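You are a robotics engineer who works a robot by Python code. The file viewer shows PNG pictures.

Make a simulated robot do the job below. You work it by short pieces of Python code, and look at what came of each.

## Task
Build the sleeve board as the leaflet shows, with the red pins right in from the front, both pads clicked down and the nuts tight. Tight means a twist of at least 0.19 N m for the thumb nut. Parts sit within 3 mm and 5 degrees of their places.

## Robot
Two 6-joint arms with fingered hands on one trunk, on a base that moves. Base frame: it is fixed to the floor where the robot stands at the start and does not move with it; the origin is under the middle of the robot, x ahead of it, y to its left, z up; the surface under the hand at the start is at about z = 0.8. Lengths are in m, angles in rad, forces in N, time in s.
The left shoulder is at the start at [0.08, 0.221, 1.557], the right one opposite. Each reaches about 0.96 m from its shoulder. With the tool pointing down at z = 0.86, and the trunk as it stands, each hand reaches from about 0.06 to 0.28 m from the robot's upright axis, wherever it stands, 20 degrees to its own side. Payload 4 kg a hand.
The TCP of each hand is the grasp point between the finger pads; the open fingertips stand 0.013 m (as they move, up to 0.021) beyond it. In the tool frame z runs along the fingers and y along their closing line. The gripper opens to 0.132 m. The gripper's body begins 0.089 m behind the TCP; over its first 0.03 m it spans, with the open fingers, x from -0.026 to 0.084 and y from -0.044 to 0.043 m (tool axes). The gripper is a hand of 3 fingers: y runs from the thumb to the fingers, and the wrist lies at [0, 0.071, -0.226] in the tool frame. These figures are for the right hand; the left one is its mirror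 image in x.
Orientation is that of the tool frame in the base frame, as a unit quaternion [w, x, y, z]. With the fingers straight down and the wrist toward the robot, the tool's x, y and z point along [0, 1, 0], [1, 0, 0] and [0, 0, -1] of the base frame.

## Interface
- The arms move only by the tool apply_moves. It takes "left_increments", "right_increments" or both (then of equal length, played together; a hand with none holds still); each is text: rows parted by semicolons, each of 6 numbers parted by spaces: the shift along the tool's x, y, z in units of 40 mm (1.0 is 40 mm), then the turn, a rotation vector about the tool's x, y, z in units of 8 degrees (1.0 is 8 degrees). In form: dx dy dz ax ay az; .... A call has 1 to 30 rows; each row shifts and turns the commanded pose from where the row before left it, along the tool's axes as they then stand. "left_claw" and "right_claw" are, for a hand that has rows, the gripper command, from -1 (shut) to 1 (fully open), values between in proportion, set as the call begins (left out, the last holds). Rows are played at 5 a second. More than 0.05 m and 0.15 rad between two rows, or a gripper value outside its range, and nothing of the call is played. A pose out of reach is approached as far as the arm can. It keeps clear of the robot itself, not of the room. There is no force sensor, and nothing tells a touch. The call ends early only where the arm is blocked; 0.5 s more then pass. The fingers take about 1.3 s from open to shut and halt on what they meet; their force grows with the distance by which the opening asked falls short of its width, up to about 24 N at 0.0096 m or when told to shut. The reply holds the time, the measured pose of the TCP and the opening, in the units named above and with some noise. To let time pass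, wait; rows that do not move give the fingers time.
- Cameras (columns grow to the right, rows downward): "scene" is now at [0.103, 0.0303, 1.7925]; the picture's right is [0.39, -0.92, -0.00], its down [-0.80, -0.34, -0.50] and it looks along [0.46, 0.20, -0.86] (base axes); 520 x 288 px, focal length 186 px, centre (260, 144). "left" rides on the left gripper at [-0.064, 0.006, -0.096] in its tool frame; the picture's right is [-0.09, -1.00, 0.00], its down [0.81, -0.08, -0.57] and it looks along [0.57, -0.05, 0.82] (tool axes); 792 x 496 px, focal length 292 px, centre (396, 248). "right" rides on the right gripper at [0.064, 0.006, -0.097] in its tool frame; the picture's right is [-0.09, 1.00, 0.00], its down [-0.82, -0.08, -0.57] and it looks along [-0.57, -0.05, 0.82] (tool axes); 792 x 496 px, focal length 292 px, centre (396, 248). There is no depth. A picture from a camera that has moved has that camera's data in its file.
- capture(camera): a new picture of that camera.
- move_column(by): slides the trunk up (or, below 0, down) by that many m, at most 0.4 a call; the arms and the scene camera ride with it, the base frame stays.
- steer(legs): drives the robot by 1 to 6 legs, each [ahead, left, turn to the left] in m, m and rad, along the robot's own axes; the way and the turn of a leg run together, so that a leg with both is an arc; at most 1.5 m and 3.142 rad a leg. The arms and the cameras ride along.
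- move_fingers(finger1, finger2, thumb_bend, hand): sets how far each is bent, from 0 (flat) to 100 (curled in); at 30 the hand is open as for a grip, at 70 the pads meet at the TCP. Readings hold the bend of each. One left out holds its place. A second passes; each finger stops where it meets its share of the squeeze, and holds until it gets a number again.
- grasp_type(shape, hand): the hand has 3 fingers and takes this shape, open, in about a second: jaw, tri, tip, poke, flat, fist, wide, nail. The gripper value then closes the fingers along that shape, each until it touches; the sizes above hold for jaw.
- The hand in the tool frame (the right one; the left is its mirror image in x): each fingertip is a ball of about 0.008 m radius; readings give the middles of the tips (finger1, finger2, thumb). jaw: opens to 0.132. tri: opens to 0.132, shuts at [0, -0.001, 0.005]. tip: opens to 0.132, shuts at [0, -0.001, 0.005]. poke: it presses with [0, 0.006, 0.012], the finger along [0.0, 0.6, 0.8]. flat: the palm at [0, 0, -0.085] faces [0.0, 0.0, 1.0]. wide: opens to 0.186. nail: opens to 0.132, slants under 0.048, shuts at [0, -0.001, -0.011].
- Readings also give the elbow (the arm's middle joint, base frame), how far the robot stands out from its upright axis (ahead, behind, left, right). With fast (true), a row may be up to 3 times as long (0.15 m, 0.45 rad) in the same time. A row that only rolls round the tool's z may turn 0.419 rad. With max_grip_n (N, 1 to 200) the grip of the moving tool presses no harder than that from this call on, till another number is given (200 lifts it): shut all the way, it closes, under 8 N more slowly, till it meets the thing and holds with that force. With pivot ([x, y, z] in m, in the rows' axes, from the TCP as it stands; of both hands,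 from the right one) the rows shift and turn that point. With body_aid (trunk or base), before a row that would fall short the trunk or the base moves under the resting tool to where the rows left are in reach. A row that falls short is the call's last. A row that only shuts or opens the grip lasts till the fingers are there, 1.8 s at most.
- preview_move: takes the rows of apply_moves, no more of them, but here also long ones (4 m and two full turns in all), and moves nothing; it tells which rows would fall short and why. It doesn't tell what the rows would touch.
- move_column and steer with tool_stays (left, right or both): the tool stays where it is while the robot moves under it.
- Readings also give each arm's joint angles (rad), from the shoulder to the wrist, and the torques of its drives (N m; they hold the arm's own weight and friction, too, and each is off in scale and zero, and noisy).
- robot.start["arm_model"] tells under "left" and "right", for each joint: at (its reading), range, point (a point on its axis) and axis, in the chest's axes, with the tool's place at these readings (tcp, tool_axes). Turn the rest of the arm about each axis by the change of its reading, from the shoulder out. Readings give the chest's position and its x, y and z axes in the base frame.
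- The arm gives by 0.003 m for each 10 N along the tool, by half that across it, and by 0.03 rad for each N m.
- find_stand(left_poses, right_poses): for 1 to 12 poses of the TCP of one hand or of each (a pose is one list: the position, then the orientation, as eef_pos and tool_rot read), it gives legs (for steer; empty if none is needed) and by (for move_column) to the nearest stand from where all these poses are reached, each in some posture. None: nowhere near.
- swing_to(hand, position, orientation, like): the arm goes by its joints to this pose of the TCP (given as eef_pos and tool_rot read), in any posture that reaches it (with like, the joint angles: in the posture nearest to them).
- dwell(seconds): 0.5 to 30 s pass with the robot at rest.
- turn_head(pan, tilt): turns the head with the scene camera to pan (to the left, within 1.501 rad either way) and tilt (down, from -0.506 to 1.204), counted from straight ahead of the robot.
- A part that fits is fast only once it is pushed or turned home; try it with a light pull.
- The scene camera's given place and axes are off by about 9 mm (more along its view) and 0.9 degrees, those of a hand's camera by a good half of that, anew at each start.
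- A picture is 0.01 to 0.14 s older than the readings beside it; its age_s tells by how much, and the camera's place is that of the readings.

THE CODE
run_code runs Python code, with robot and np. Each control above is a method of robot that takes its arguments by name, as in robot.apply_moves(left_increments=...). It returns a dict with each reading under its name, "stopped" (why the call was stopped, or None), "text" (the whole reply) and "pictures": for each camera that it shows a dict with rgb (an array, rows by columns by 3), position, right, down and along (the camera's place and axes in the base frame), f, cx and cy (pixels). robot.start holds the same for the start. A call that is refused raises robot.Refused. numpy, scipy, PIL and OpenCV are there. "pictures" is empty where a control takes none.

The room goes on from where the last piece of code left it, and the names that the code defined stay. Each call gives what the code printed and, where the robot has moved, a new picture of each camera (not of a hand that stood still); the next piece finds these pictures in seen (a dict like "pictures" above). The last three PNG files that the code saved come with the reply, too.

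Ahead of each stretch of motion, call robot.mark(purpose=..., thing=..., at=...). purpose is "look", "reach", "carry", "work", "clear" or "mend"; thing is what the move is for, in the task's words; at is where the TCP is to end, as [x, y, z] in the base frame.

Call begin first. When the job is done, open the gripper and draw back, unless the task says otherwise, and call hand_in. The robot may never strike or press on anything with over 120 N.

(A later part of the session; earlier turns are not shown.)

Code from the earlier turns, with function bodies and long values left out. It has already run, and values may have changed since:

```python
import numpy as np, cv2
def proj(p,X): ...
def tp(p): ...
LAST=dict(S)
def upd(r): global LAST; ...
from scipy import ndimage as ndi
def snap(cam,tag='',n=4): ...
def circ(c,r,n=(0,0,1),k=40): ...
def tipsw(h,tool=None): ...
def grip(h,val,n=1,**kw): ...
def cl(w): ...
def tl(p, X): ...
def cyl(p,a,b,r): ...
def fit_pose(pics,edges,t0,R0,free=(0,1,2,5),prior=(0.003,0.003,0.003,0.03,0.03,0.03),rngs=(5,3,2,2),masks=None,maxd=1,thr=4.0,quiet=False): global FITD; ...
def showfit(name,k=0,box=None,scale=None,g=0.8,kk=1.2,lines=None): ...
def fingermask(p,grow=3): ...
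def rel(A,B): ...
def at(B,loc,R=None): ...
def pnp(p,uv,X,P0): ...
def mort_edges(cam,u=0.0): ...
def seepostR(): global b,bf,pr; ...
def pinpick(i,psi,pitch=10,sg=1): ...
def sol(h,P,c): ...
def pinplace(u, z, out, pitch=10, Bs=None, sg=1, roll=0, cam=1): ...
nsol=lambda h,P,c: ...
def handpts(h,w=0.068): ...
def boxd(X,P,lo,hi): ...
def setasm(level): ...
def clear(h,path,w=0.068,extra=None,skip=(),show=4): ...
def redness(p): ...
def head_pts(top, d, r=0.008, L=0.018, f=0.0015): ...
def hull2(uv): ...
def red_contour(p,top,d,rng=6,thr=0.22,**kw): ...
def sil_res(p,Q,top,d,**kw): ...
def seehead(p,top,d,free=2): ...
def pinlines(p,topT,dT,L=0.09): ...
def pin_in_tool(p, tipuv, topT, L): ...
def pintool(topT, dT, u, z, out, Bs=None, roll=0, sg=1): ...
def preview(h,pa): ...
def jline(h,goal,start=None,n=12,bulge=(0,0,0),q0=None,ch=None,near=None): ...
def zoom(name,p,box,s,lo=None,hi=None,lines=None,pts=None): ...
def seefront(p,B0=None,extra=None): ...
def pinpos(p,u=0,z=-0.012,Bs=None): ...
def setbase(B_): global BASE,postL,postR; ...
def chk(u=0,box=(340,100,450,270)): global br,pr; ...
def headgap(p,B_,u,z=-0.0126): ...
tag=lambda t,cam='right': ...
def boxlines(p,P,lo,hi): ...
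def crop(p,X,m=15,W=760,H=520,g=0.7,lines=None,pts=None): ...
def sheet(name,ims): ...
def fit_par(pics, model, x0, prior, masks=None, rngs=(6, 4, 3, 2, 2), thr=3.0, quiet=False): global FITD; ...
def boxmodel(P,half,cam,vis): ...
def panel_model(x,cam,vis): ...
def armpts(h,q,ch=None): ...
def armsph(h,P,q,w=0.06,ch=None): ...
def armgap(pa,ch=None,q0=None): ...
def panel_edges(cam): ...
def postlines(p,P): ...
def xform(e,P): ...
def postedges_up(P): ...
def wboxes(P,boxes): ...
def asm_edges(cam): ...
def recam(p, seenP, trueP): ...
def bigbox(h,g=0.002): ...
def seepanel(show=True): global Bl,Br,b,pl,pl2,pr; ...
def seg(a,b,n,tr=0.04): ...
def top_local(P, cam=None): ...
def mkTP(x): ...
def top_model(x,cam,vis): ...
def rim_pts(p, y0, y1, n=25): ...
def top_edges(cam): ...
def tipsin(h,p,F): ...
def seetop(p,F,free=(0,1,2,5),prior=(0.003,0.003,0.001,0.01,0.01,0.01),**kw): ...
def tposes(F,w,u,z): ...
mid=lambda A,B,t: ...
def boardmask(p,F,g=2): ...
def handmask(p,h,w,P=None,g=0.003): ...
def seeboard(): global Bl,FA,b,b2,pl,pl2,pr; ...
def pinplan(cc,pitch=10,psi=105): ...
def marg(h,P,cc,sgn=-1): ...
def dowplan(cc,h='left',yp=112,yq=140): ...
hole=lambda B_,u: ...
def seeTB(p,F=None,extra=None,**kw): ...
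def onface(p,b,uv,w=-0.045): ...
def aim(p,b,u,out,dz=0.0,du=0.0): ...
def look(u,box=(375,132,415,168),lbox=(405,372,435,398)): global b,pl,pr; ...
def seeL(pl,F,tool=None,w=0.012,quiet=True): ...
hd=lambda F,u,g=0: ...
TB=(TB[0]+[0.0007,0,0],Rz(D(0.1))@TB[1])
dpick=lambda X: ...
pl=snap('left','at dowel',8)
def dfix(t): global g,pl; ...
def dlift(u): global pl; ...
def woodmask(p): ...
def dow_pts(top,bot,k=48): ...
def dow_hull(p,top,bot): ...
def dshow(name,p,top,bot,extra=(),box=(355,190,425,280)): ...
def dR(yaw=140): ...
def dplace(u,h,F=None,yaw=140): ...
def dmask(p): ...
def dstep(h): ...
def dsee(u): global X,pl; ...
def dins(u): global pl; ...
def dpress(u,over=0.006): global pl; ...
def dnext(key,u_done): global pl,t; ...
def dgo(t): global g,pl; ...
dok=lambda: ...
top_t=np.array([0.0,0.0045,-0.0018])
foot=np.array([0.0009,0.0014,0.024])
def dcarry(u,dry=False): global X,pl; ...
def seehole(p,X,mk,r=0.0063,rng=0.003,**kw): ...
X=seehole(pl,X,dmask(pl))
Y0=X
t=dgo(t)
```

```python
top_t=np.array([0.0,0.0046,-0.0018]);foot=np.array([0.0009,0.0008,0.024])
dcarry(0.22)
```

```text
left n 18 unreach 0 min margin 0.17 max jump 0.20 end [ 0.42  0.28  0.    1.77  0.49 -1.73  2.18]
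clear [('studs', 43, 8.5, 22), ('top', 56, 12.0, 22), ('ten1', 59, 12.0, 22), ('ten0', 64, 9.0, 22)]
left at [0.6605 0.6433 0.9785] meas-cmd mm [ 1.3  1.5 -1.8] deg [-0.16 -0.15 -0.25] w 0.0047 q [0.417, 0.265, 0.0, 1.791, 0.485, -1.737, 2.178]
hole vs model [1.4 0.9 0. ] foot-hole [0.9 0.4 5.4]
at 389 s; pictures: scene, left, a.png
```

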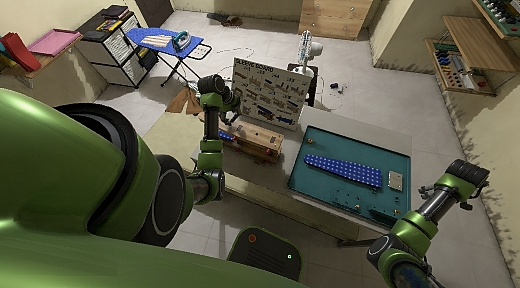

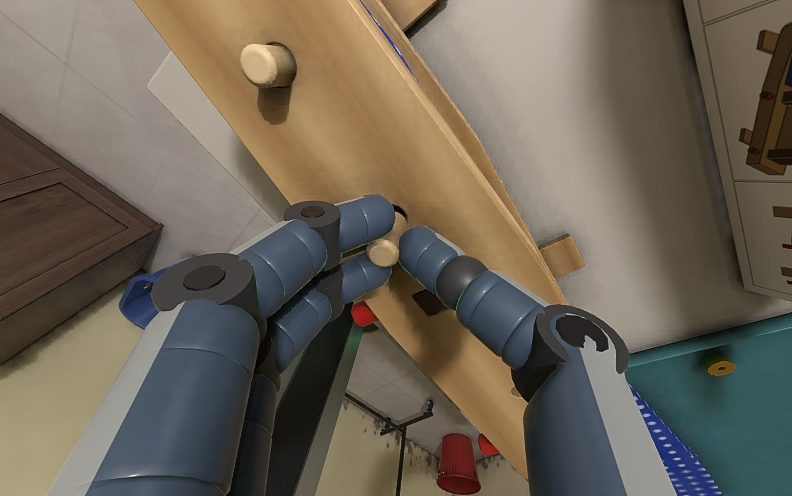

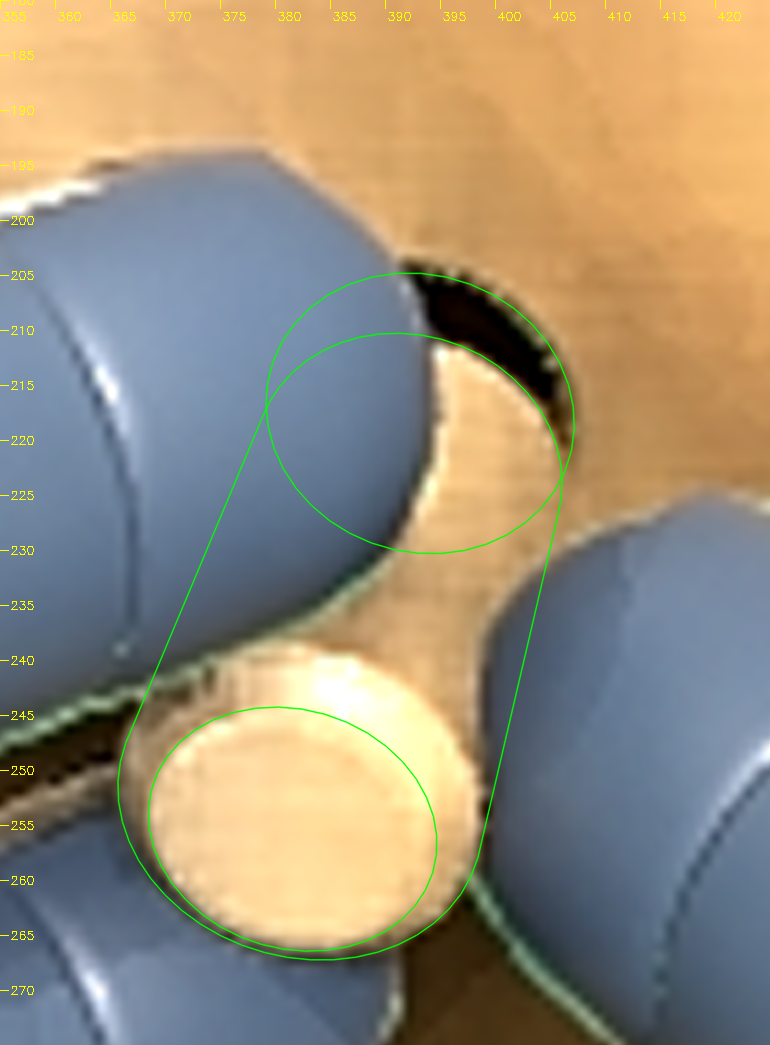

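```python
print(LAST['left_joint torques']);dins(0.22)
```

```text
[-0.25, 14.94, -1.49, 6.12, 0.11, 0.2, -0.01]
left n 6 unreach 0 min margin 0.28 max jump 0.01 end [ 0.41  0.26  0.    1.75  0.48 -1.69  2.16]
left at [0.6618 0.643  0.9657] meas-cmd mm [3.4 1.5 0.6] deg [-0.16 -0.15 -0.25] w 0.0048 q [0.415, 0.255, 0.0, 1.765, 0.483, -1.703, 2.162]
foot-hole [ 2.1 -0.1 -7.8] [-0.59, 15.59, -1.59, 5.91, 0.09, 0.42, -0.12] [[-0.0123, 0.0091, 0.006], [0.0115, 0.0095, 0.0054], [-0.0007, -0.0085, 0.0034]]
at 391 s; pictures: scene, left, a.png
```

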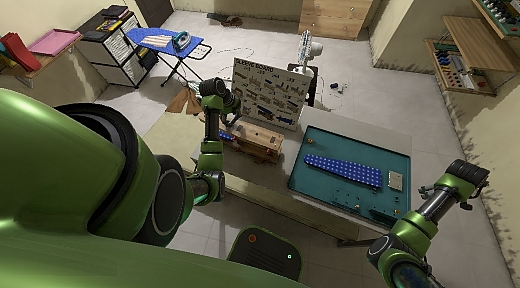

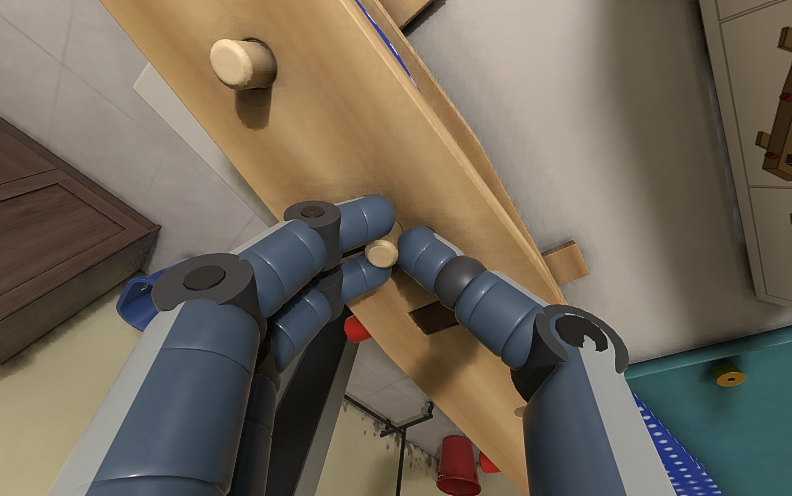

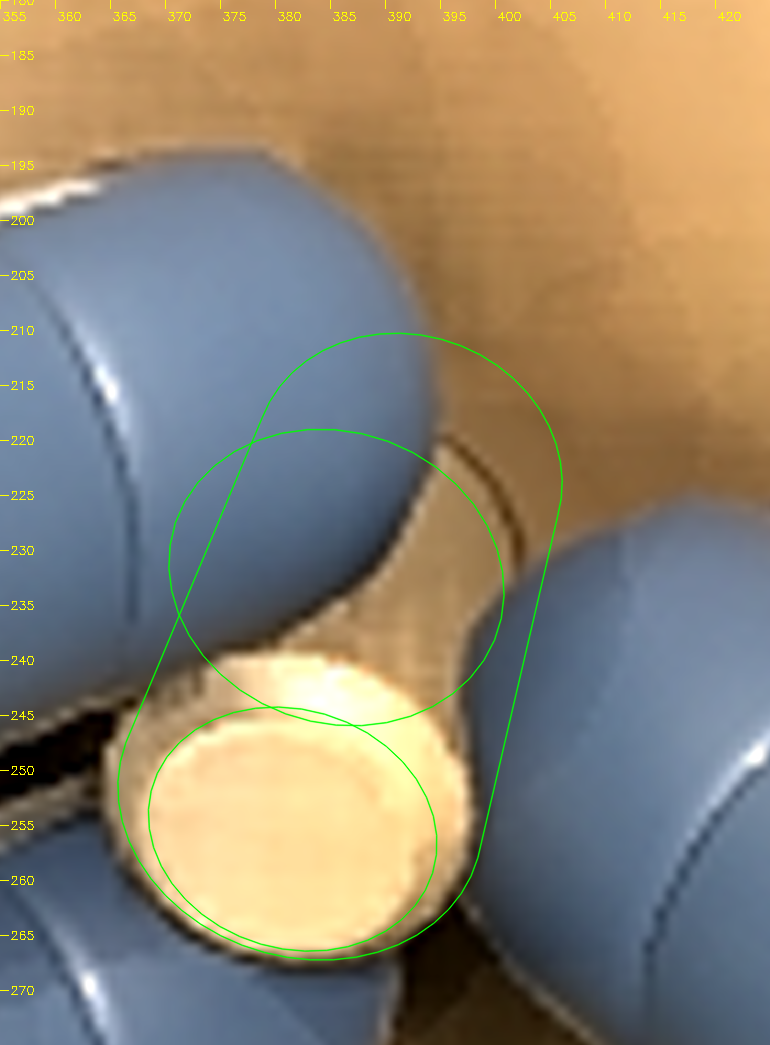

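```python
dpress(0.22,over=0.006)
zoom('b.png',pl,(400,180,490,270),10,lines=cyl(pl,X,X+[0,0,0.016],0.006))
hh=(tipsw('left',pl['tool'])[2]-X)[2]
if hh<0.0275: dnext('fr',0.22)
```

```text
left at [0.6444 0.6559 0.9793] meas-cmd mm [3.8 0.1 4.2] deg [-0.25 -0.67 -0.18] w 0.0195 q [0.463, 0.241, 0.0, 1.824, 0.508, -1.756, 2.145]
thumb over hole mm [-0.1  0.9 23.5] [0.39, 8.97, -1.56, 1.99, -0.71, -0.67, 0.04]
left n 19 unreach 0 min margin 0.16 max jump 0.19 end [-0.93  0.53  0.    1.01  0.18 -0.93  2.83]
clear [('dowels', 15, 16.0, 5), ('tray', 20, 16.0, 10), ('table', 42, 16.0, 10), ('studs', 43, 3.5, 10)]
left at [ 0.5541 -0.0259  0.8585] meas-cmd mm [-2.3  1.5  0.7] deg [-0.01 -0.02 -0.24] w 0.027 q [-0.939, 0.511, 0.0, 1.052, 0.176, -0.955, 2.843]
fit d mm [-0.24  0.39  0.  ] deg [0. 0. 0.] n 48 inl 38 med 0.41 sd [0.2  0.17]
[ 0.5545 -0.0231  0.83  ] [-1.3257  0.1814 34.2002]
at 399 s; pictures: scene, left, b.png, a.png
```

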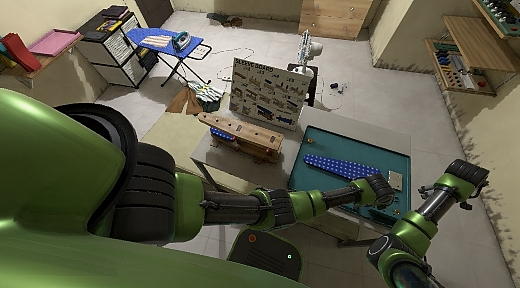

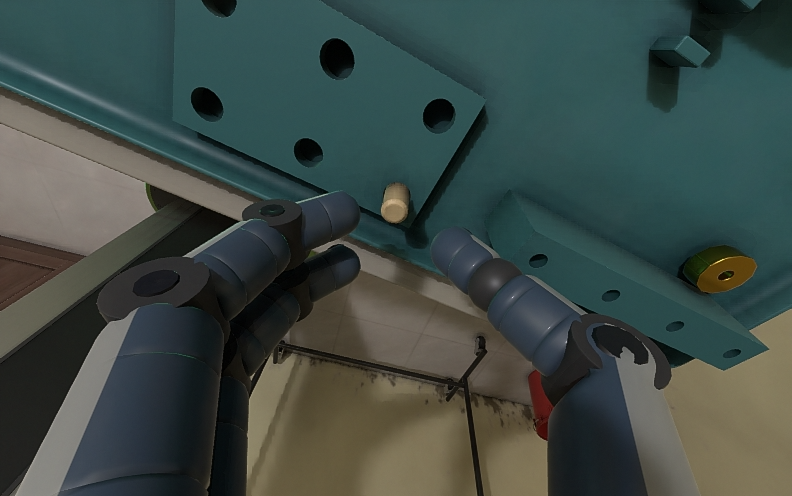

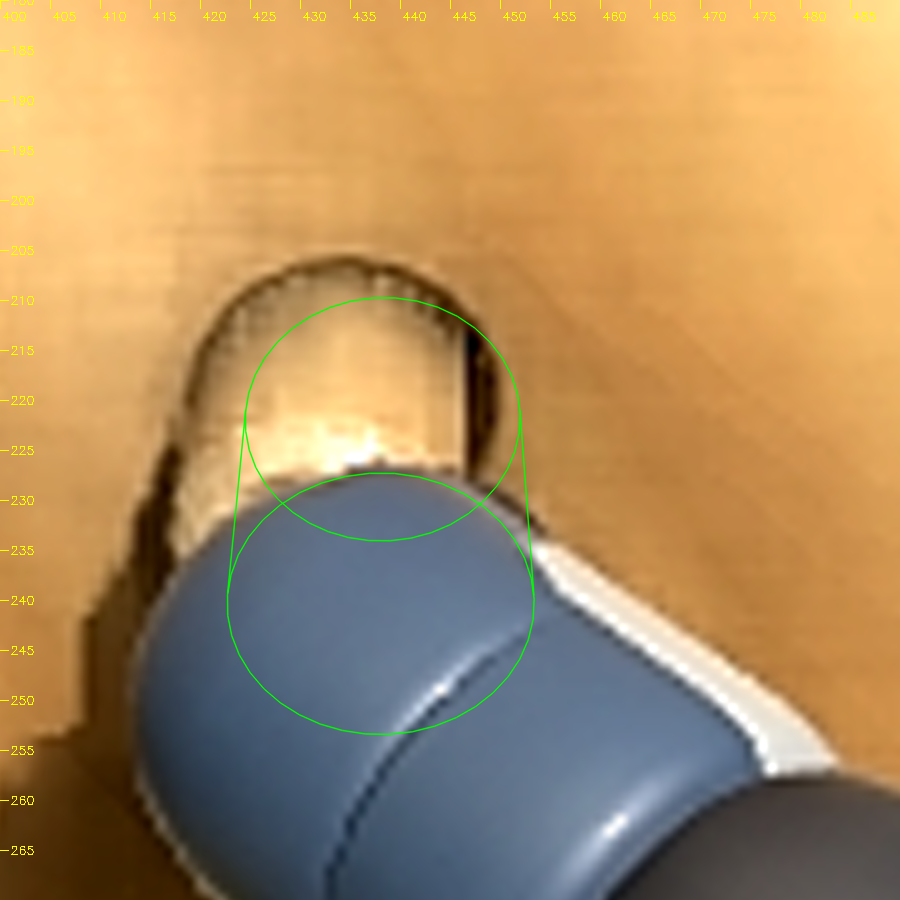

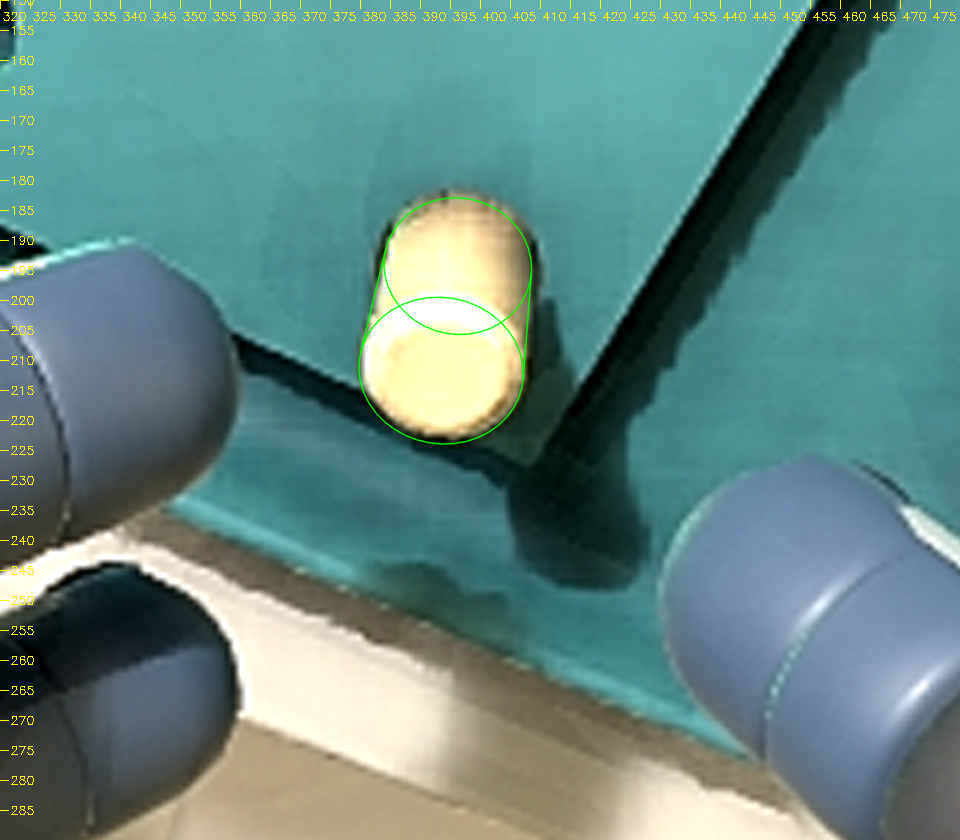

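```python
t=dgo(t)
if dok(): dlift(0.08);dshow('a.png',pl,top_t,foot)
```

```text
left n 4 unreach 0 min margin 0.17 max jump 0.05 end [-0.93  0.55  0.    0.9   0.19 -0.83  2.81]
left at [ 0.5573 -0.0278  0.8293] meas-cmd mm [-0.8  0.7  2.3] deg [-0.16 -0.16 -0.16] w 0.027 q [-0.941, 0.532, 0.0, 0.927, 0.183, -0.845, 2.819]
fit d mm [ 0.38 -0.7   0.  ] deg [0. 0. 0.] n 49 inl 45 med 0.11 sd [0.19 0.09]
grip point in tool [0.6 3.9 4.9]
left w 0.0056 [[-0.0121, 0.009, 0.0051], [0.0118, 0.0091, 0.0046], [-0.0002, -0.0106, 0.0032]] [70.0, 70.0, 68.0] t 401.7
left at [ 0.5567 -0.0255  0.8678] meas-cmd mm [-1.4  3.   0.8] deg [-0.16 -0.16 -0.16] w 0.0041 q [-0.939, 0.51, 0.0, 1.08, 0.166, -0.974, 2.847]
[[-0.0121, 0.009, 0.0051], [0.0118, 0.0091, 0.0046], [0.0002, -0.009, 0.0037]]
at 404 s; pictures: scene, left, b.png, a.png
```

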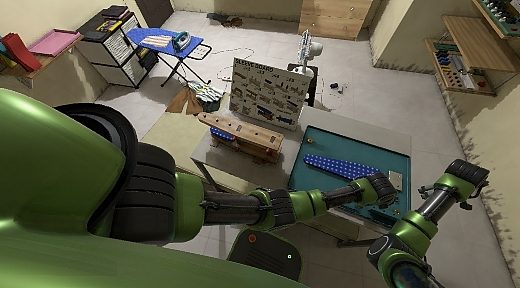

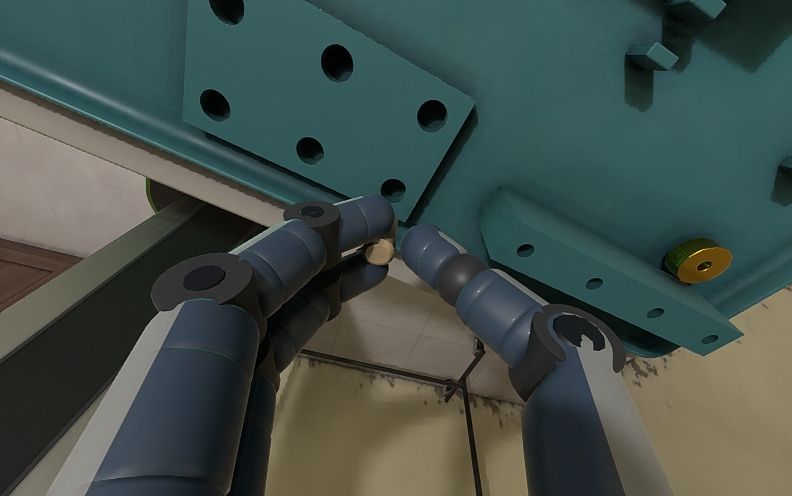

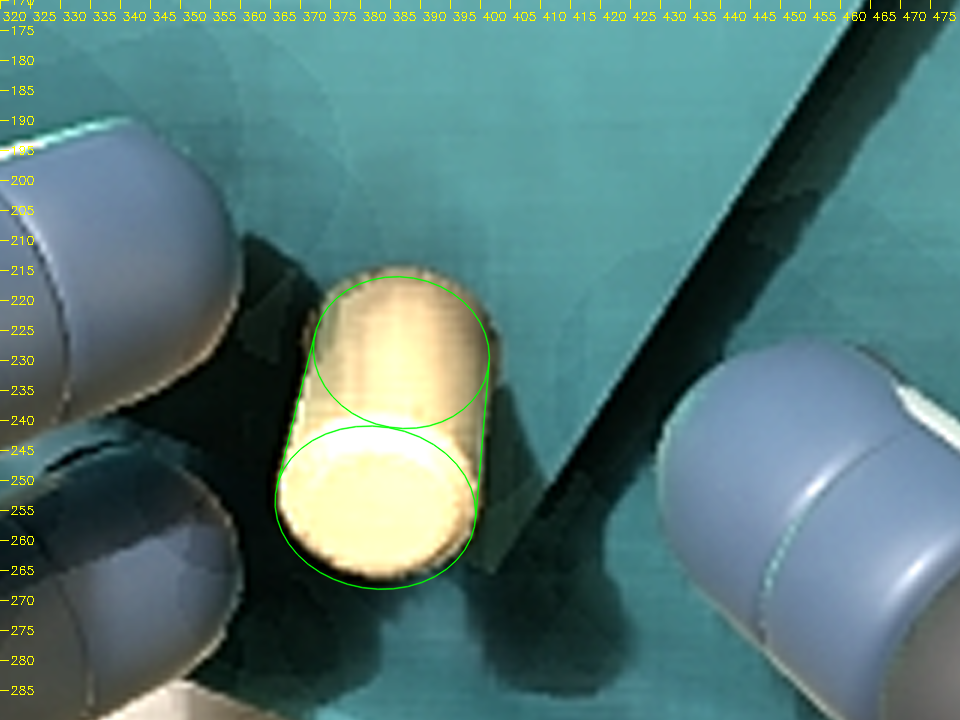

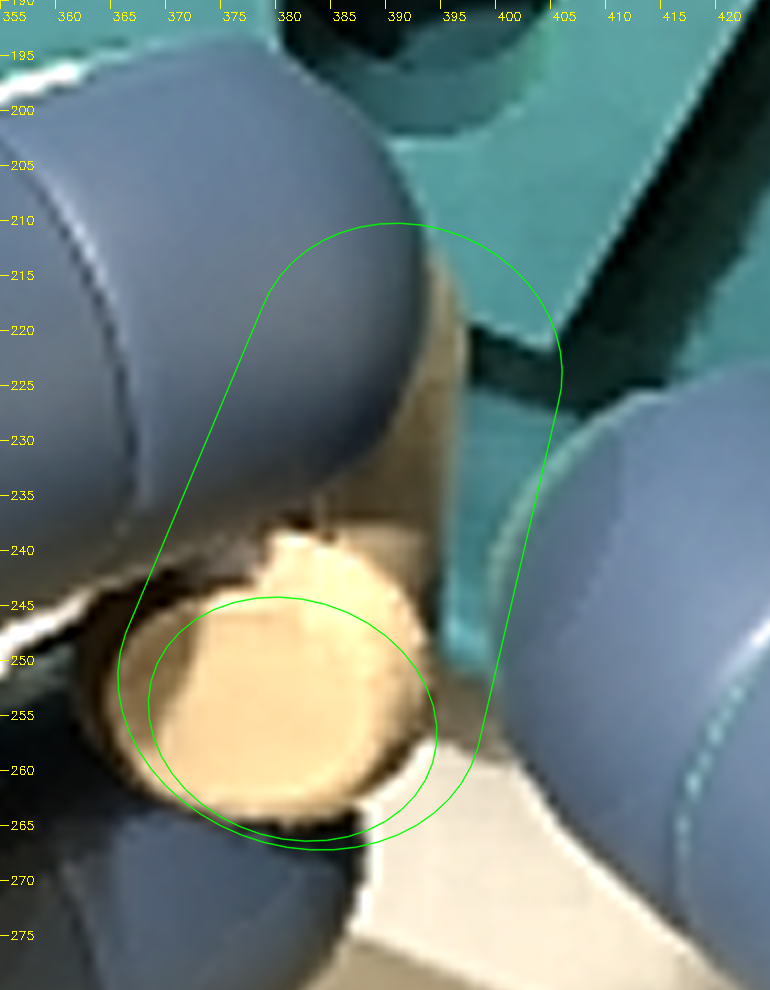

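```python
top_t=np.array([-0.0008,0.0063,-0.0015]);foot=np.array([-0.0004,0.0047,0.0243])
pl=snap('left','dowel 6 held',8);dshow('a.png',pl,top_t,foot);print(LAST['left_bend'],LAST['left_fingertips'])
```

```text
[69.0, 70.0, 68.0] [[-0.0121, 0.009, 0.0051], [0.0118, 0.0091, 0.0046], [0.0002, -0.009, 0.0037]]
at 404 s; pictures: a.png
```

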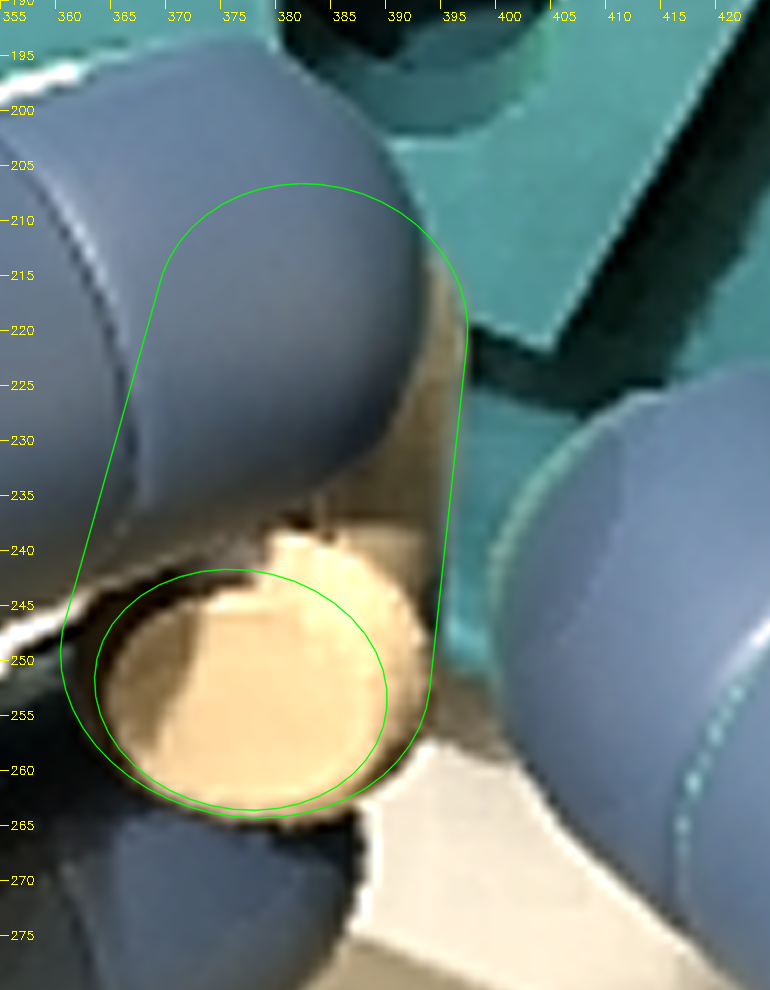

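```python
r=upd(robot.move_fingers(thumb_bend=69.5,hand='left'));print(LAST['left_bend'],LAST['left_fingertips'])
pl=snap('left','dowel 6 held',8);dshow('a.png',pl,top_t,foot)
```

```text
[69.0, 68.0, 70.0] [[-0.0118, 0.009, 0.0058], [0.0122, 0.011, 0.0047], [0.0001, -0.0103, 0.0043]]
at 405 s; pictures: scene, left, a.png
```

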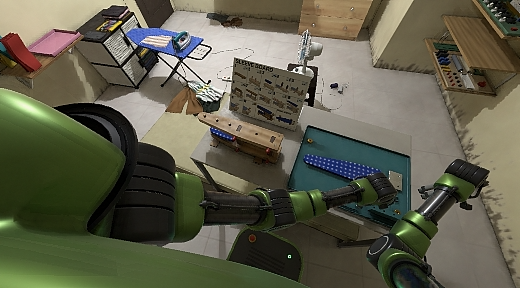

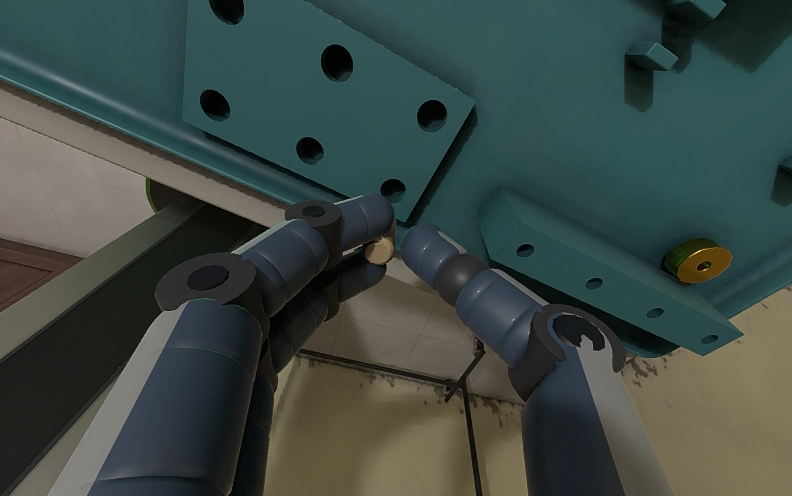

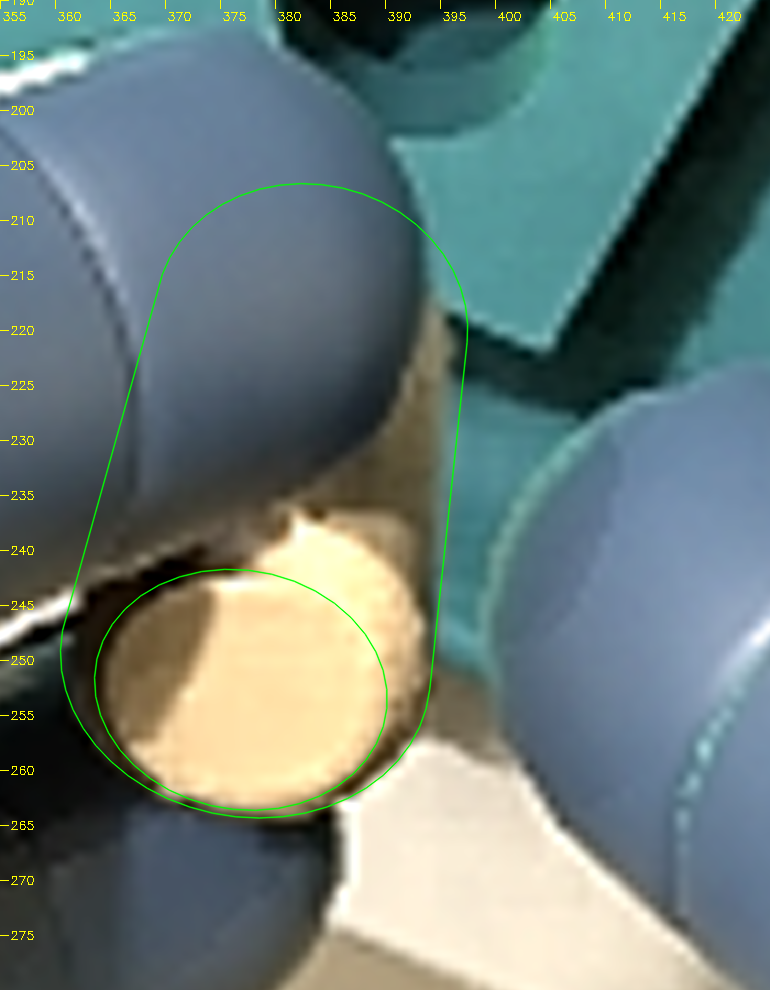

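```python
r=upd(robot.move_fingers(thumb_bend=71.5,hand='left'));print(LAST['left_bend'],LAST['left_fingertips'])
pl=snap('left','dowel 6 held',8);dshow('a.png',pl,top_t,foot)
```

```text
[69.0, 68.0, 71.0] [[-0.0118, 0.009, 0.0058], [0.0122, 0.011, 0.0047], [0.0004, -0.0083, 0.0043]]
at 406 s; pictures: scene, a.png
```

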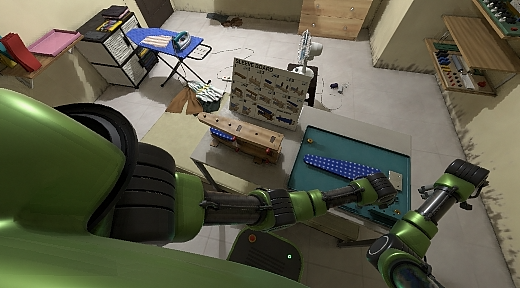

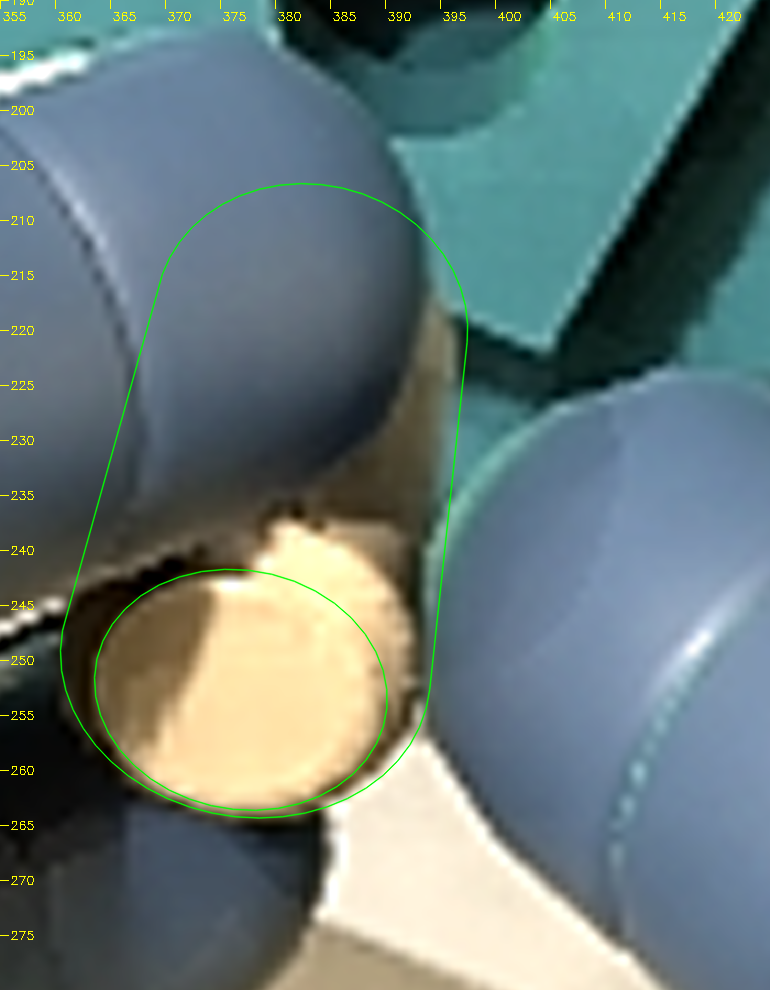

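```python
top_t=np.array([-0.0009,0.0066,-0.0015]);foot=np.array([0.0001,0.0052,0.0243])
dcarry(0.08)
```

```text
left n 15 unreach 0 min margin 0.18 max jump 0.16 end [ 0.14  0.15  0.    1.93  0.44 -1.59  2.42]
clear [('studs', 39, 8.5, 22), ('top', 57, 9.0, 22), ('ten0', 58, 9.0, 22), ('dowels', 66, 0.0, 22)]
left at [0.663  0.5012 0.9794] meas-cmd mm [ 1.   1.5 -1.3] deg [-0.35 -0.14 -0.59] w 0.0057 q [0.14, 0.147, 0.0, 1.943, 0.445, -1.595, 2.414]
hole vs model [1.7 2.3 0. ] foot-hole [ 0.5 -1.1  5.5]
at 409 s; pictures: scene, left, a.png
```

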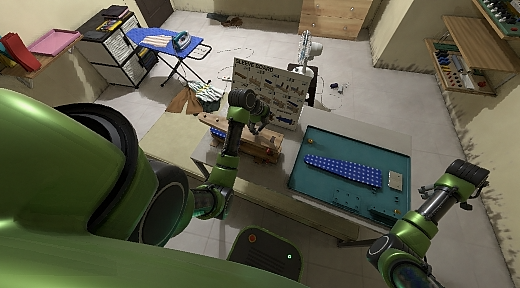

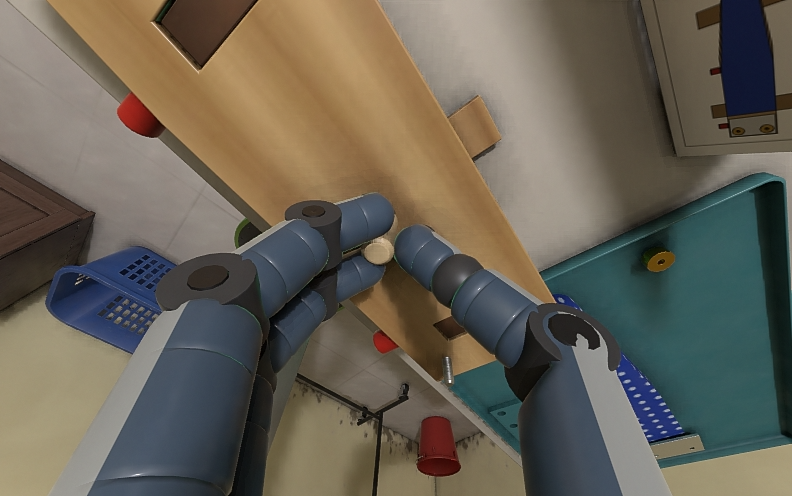

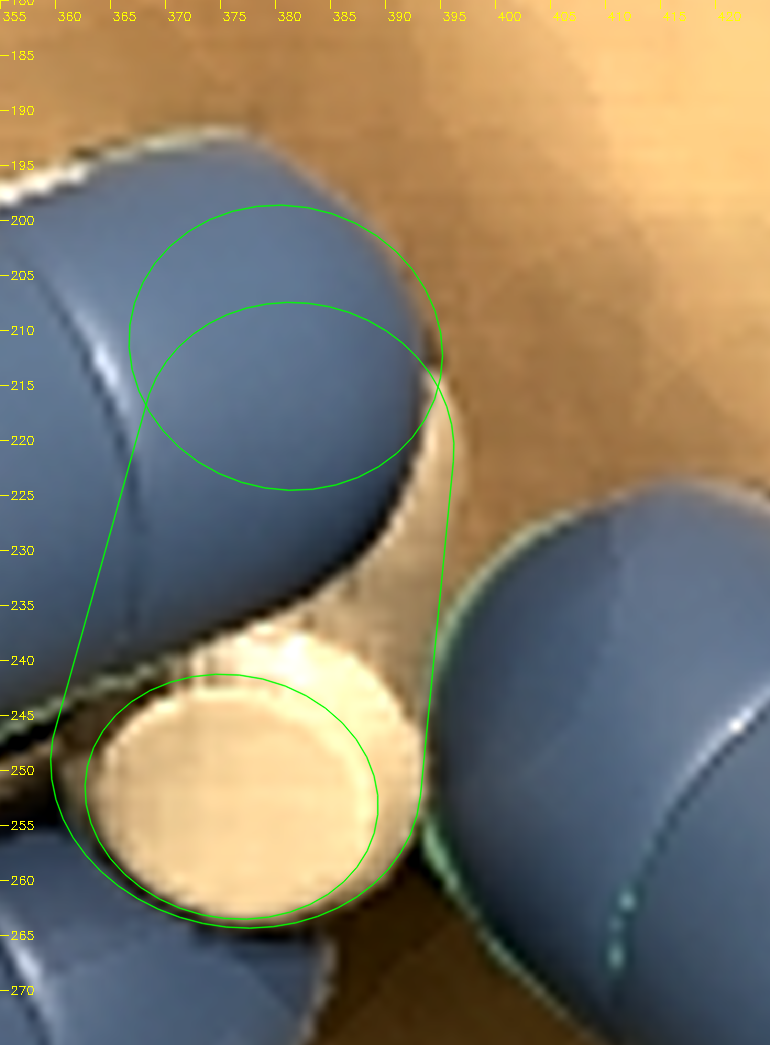

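```python
mk=dmask(pl)|fingermask(pl,5)|ndi.binary_dilation(redness(pl)>0.3,iterations=3)
F0=(TB[0]+[0.0015,0.0015,0],TB[1])
b=fit_pose([pl],top_edges,*F0,free=(0,1,2,5),prior=(0.003,0.003,0.002,1,1,0.01),masks=[mk],thr=2.5,rngs=(5,3,2,2,2));rel(b,TB);showfit('b.png',g=0.7)
Xb=at(b,[0,0.08,0])[0];print((tl(pl,foot)-Xb)*1e3,(Xb-X)*1e3)
dshow('a.png',pl,top_t,foot,[proj(pl,circ(Xb,0.0063))],box=(355,180,425,275))
```

```text
fit d mm [-1.77 -0.48 -0.72] deg [ 0.    0.   -0.12] n 134 inl 128 med 0.17 sd [0.13 0.28 0.15 1.07]
rel mm [-0.3  1.  -0.7] deg [ 0.    0.   -0.12]
[2.296  0.1388 6.2678] [-1.8063 -1.2864 -0.7196]
at 409 s; pictures: b.png, a.png
```

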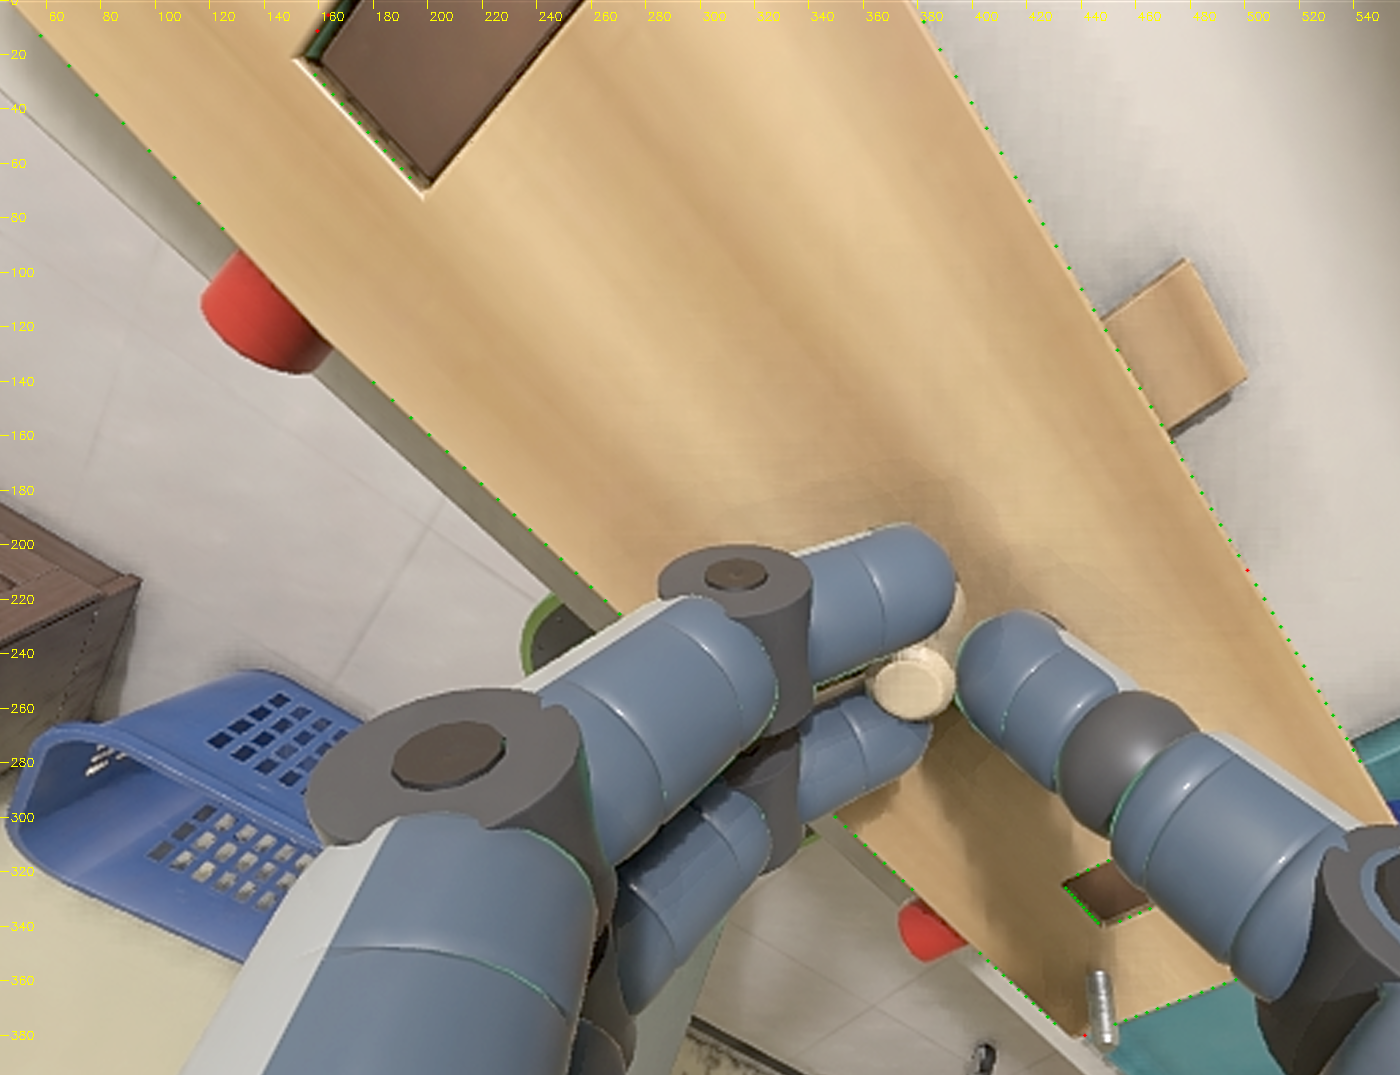

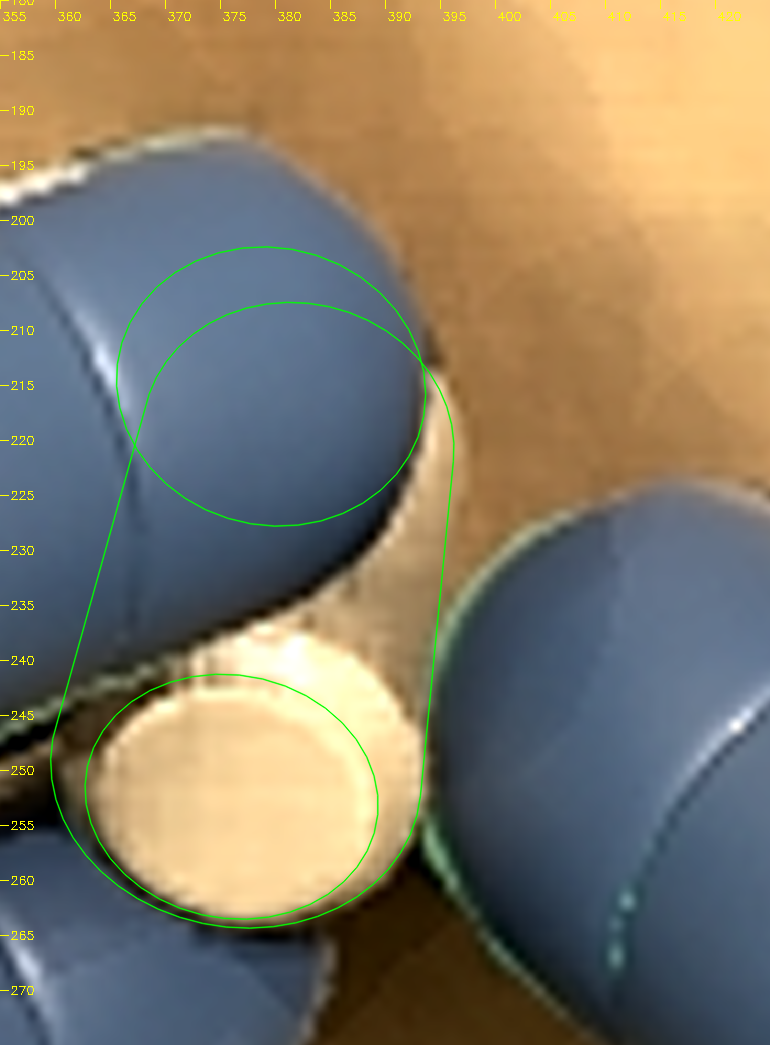

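```python
foot=np.array([0.0001,0.0049,0.0243]);X=Xb+np.array([0.77,-0.64,0])*0.0005
dstep(0.002)
def dsee2(u):
    global pl,X,b
    pl=snap('left','dowel at hole',8);mk=dmask(pl)|fingermask(pl,5)|ndi.binary_dilation(redness(pl)>0.3,iterations=3)
    b=fit_pose([pl],top_edges,*b,free=(0,1,2,5),prior=(0.003,0.003,0.002,1,1,0.01),masks=[mk],thr=2.5,rngs=(4,3,2,2,2))
    X=at(b,[0,u,0])[0]+np.array([0.77,-0.64,0])*0.0005;print((tl(pl,foot)-X)*1e3)
    dshow('a.png',pl,top_t,foot,[proj(pl,circ(X,0.0063))],box=(355,180,425,275))
dsee2(0.08)
```

```text
left n 1 unreach 0 min margin 0.43 max jump 0.02 end [ 0.13  0.14  0.    1.93  0.44 -1.57  2.42]
left at [0.661  0.5008 0.9763] meas-cmd mm [ 1.   1.4 -0.1] deg [-0.35 -0.14 -0.59] w 0.0057 q [0.14, 0.14, 0.0, 1.939, 0.445, -1.585, 2.409]
fit d mm [-0.19 -0.34  1.54] deg [0.   0.   0.07] n 133 inl 129 med 0.19 sd [0.13 0.26 0.15 1.19]
[0.6778 0.307  1.9779]
at 410 s; pictures: scene, left, a.png
```

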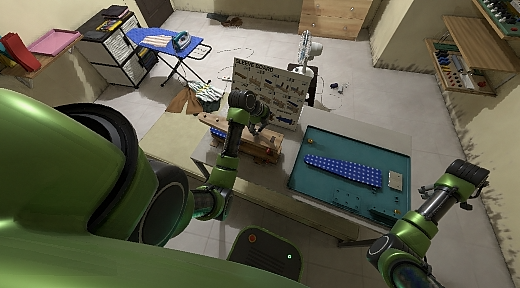

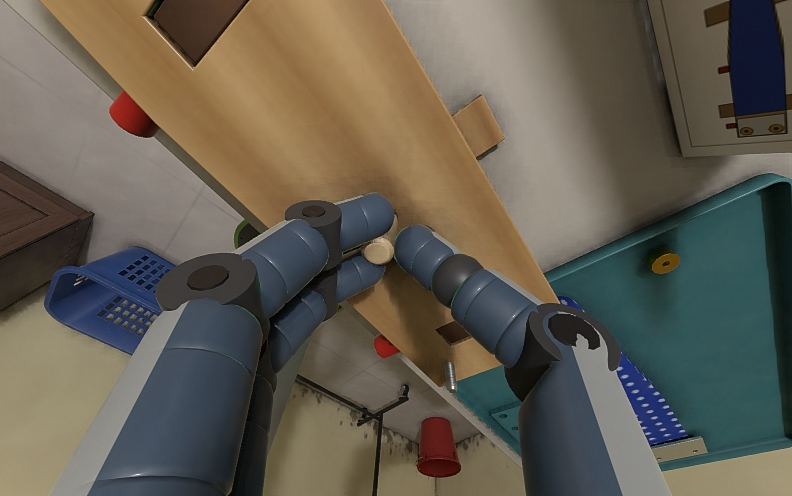

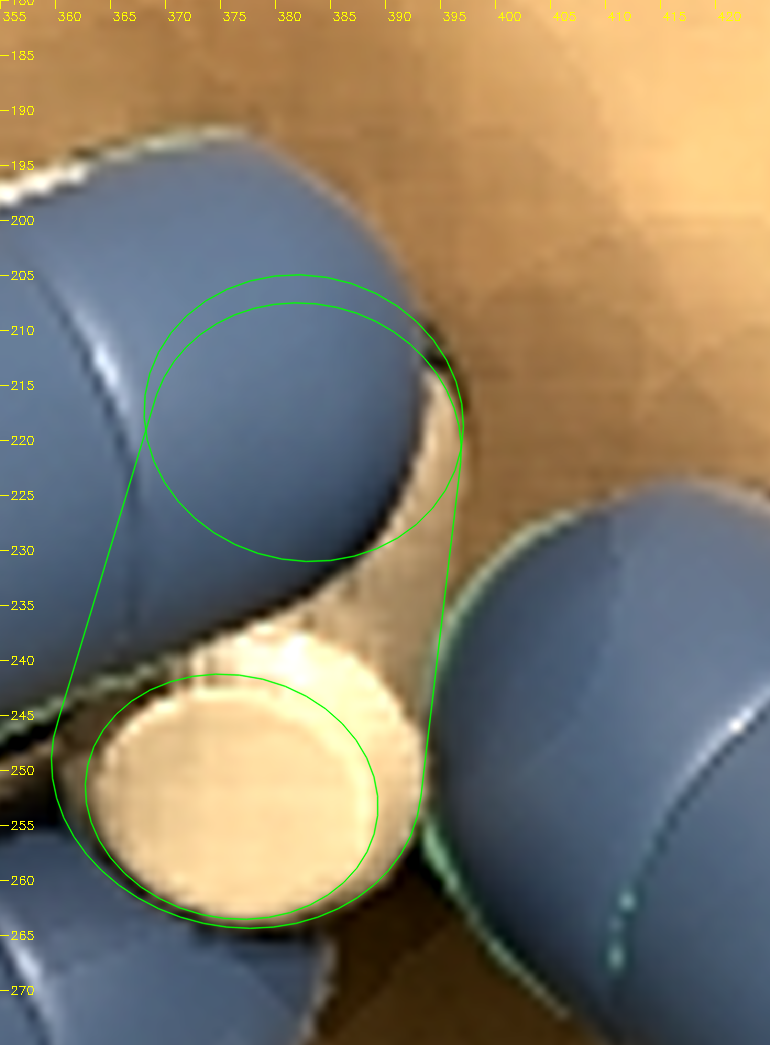

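```python
X=X+[0.0003,0.0,0];print(LAST['left_joint torques']);dins(0.08)
```

```text
[-0.96, 12.83, -1.55, 6.47, 0.07, 0.25, 0.05]
left n 4 unreach 0 min margin 0.44 max jump 0.02 end [ 0.13  0.13  0.    1.91  0.44 -1.54  2.4 ]
left at [0.6621 0.5005 0.9654] meas-cmd mm [2.5 1.3 0.8] deg [-0.24 -0.11 -0.49] w 0.006 q [0.14, 0.127, 0.0, 1.922, 0.445, -1.557, 2.395]
foot-hole [ 1.1  0.  -9.1] [-1.59, 11.94, -1.54, 5.21, 0.15, 0.09, 0.13] [[-0.0118, 0.009, 0.0058], [0.0122, 0.011, 0.0047], [0.0006, -0.0078, 0.003]]
at 411 s; pictures: scene, left, a.png
```

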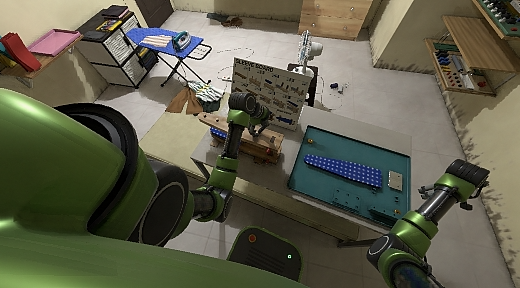

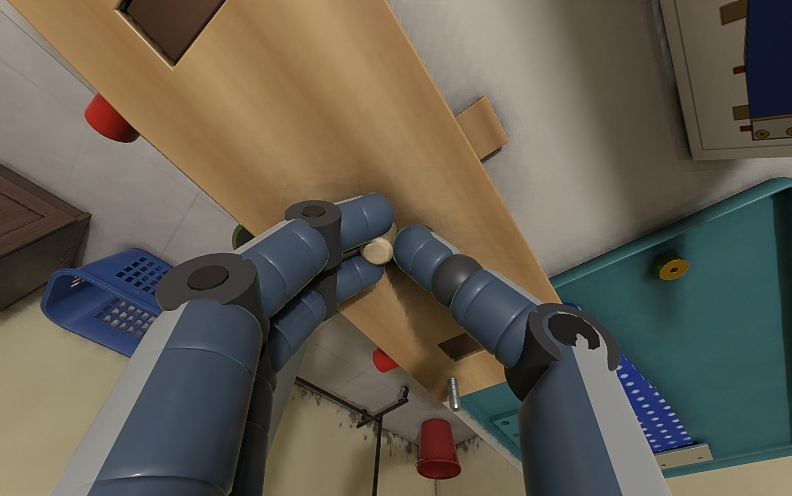

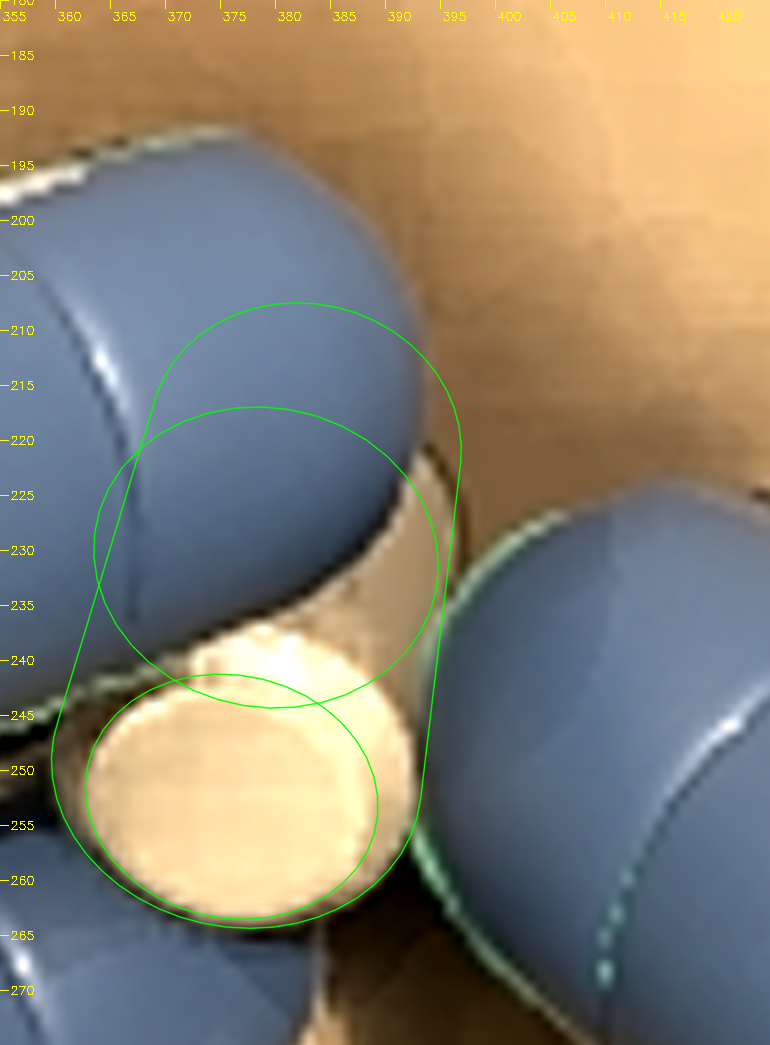

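```python
grip('left',cl(0.021))
pl=snap('left','dowel released',8);zoom('a.png',pl,(340,180,450,280),9,lines=cyl(pl,X,X+[0,0,0.016],0.006))
```

```text
left w 0.0249 [[-0.0121, 0.0192, 0.0058], [0.012, 0.0192, 0.0048], [-0.0004, -0.0225, 0.0042]] [63.0, 64.0, 62.0] t 412.9
at 413 s; pictures: scene, left, a.png
```

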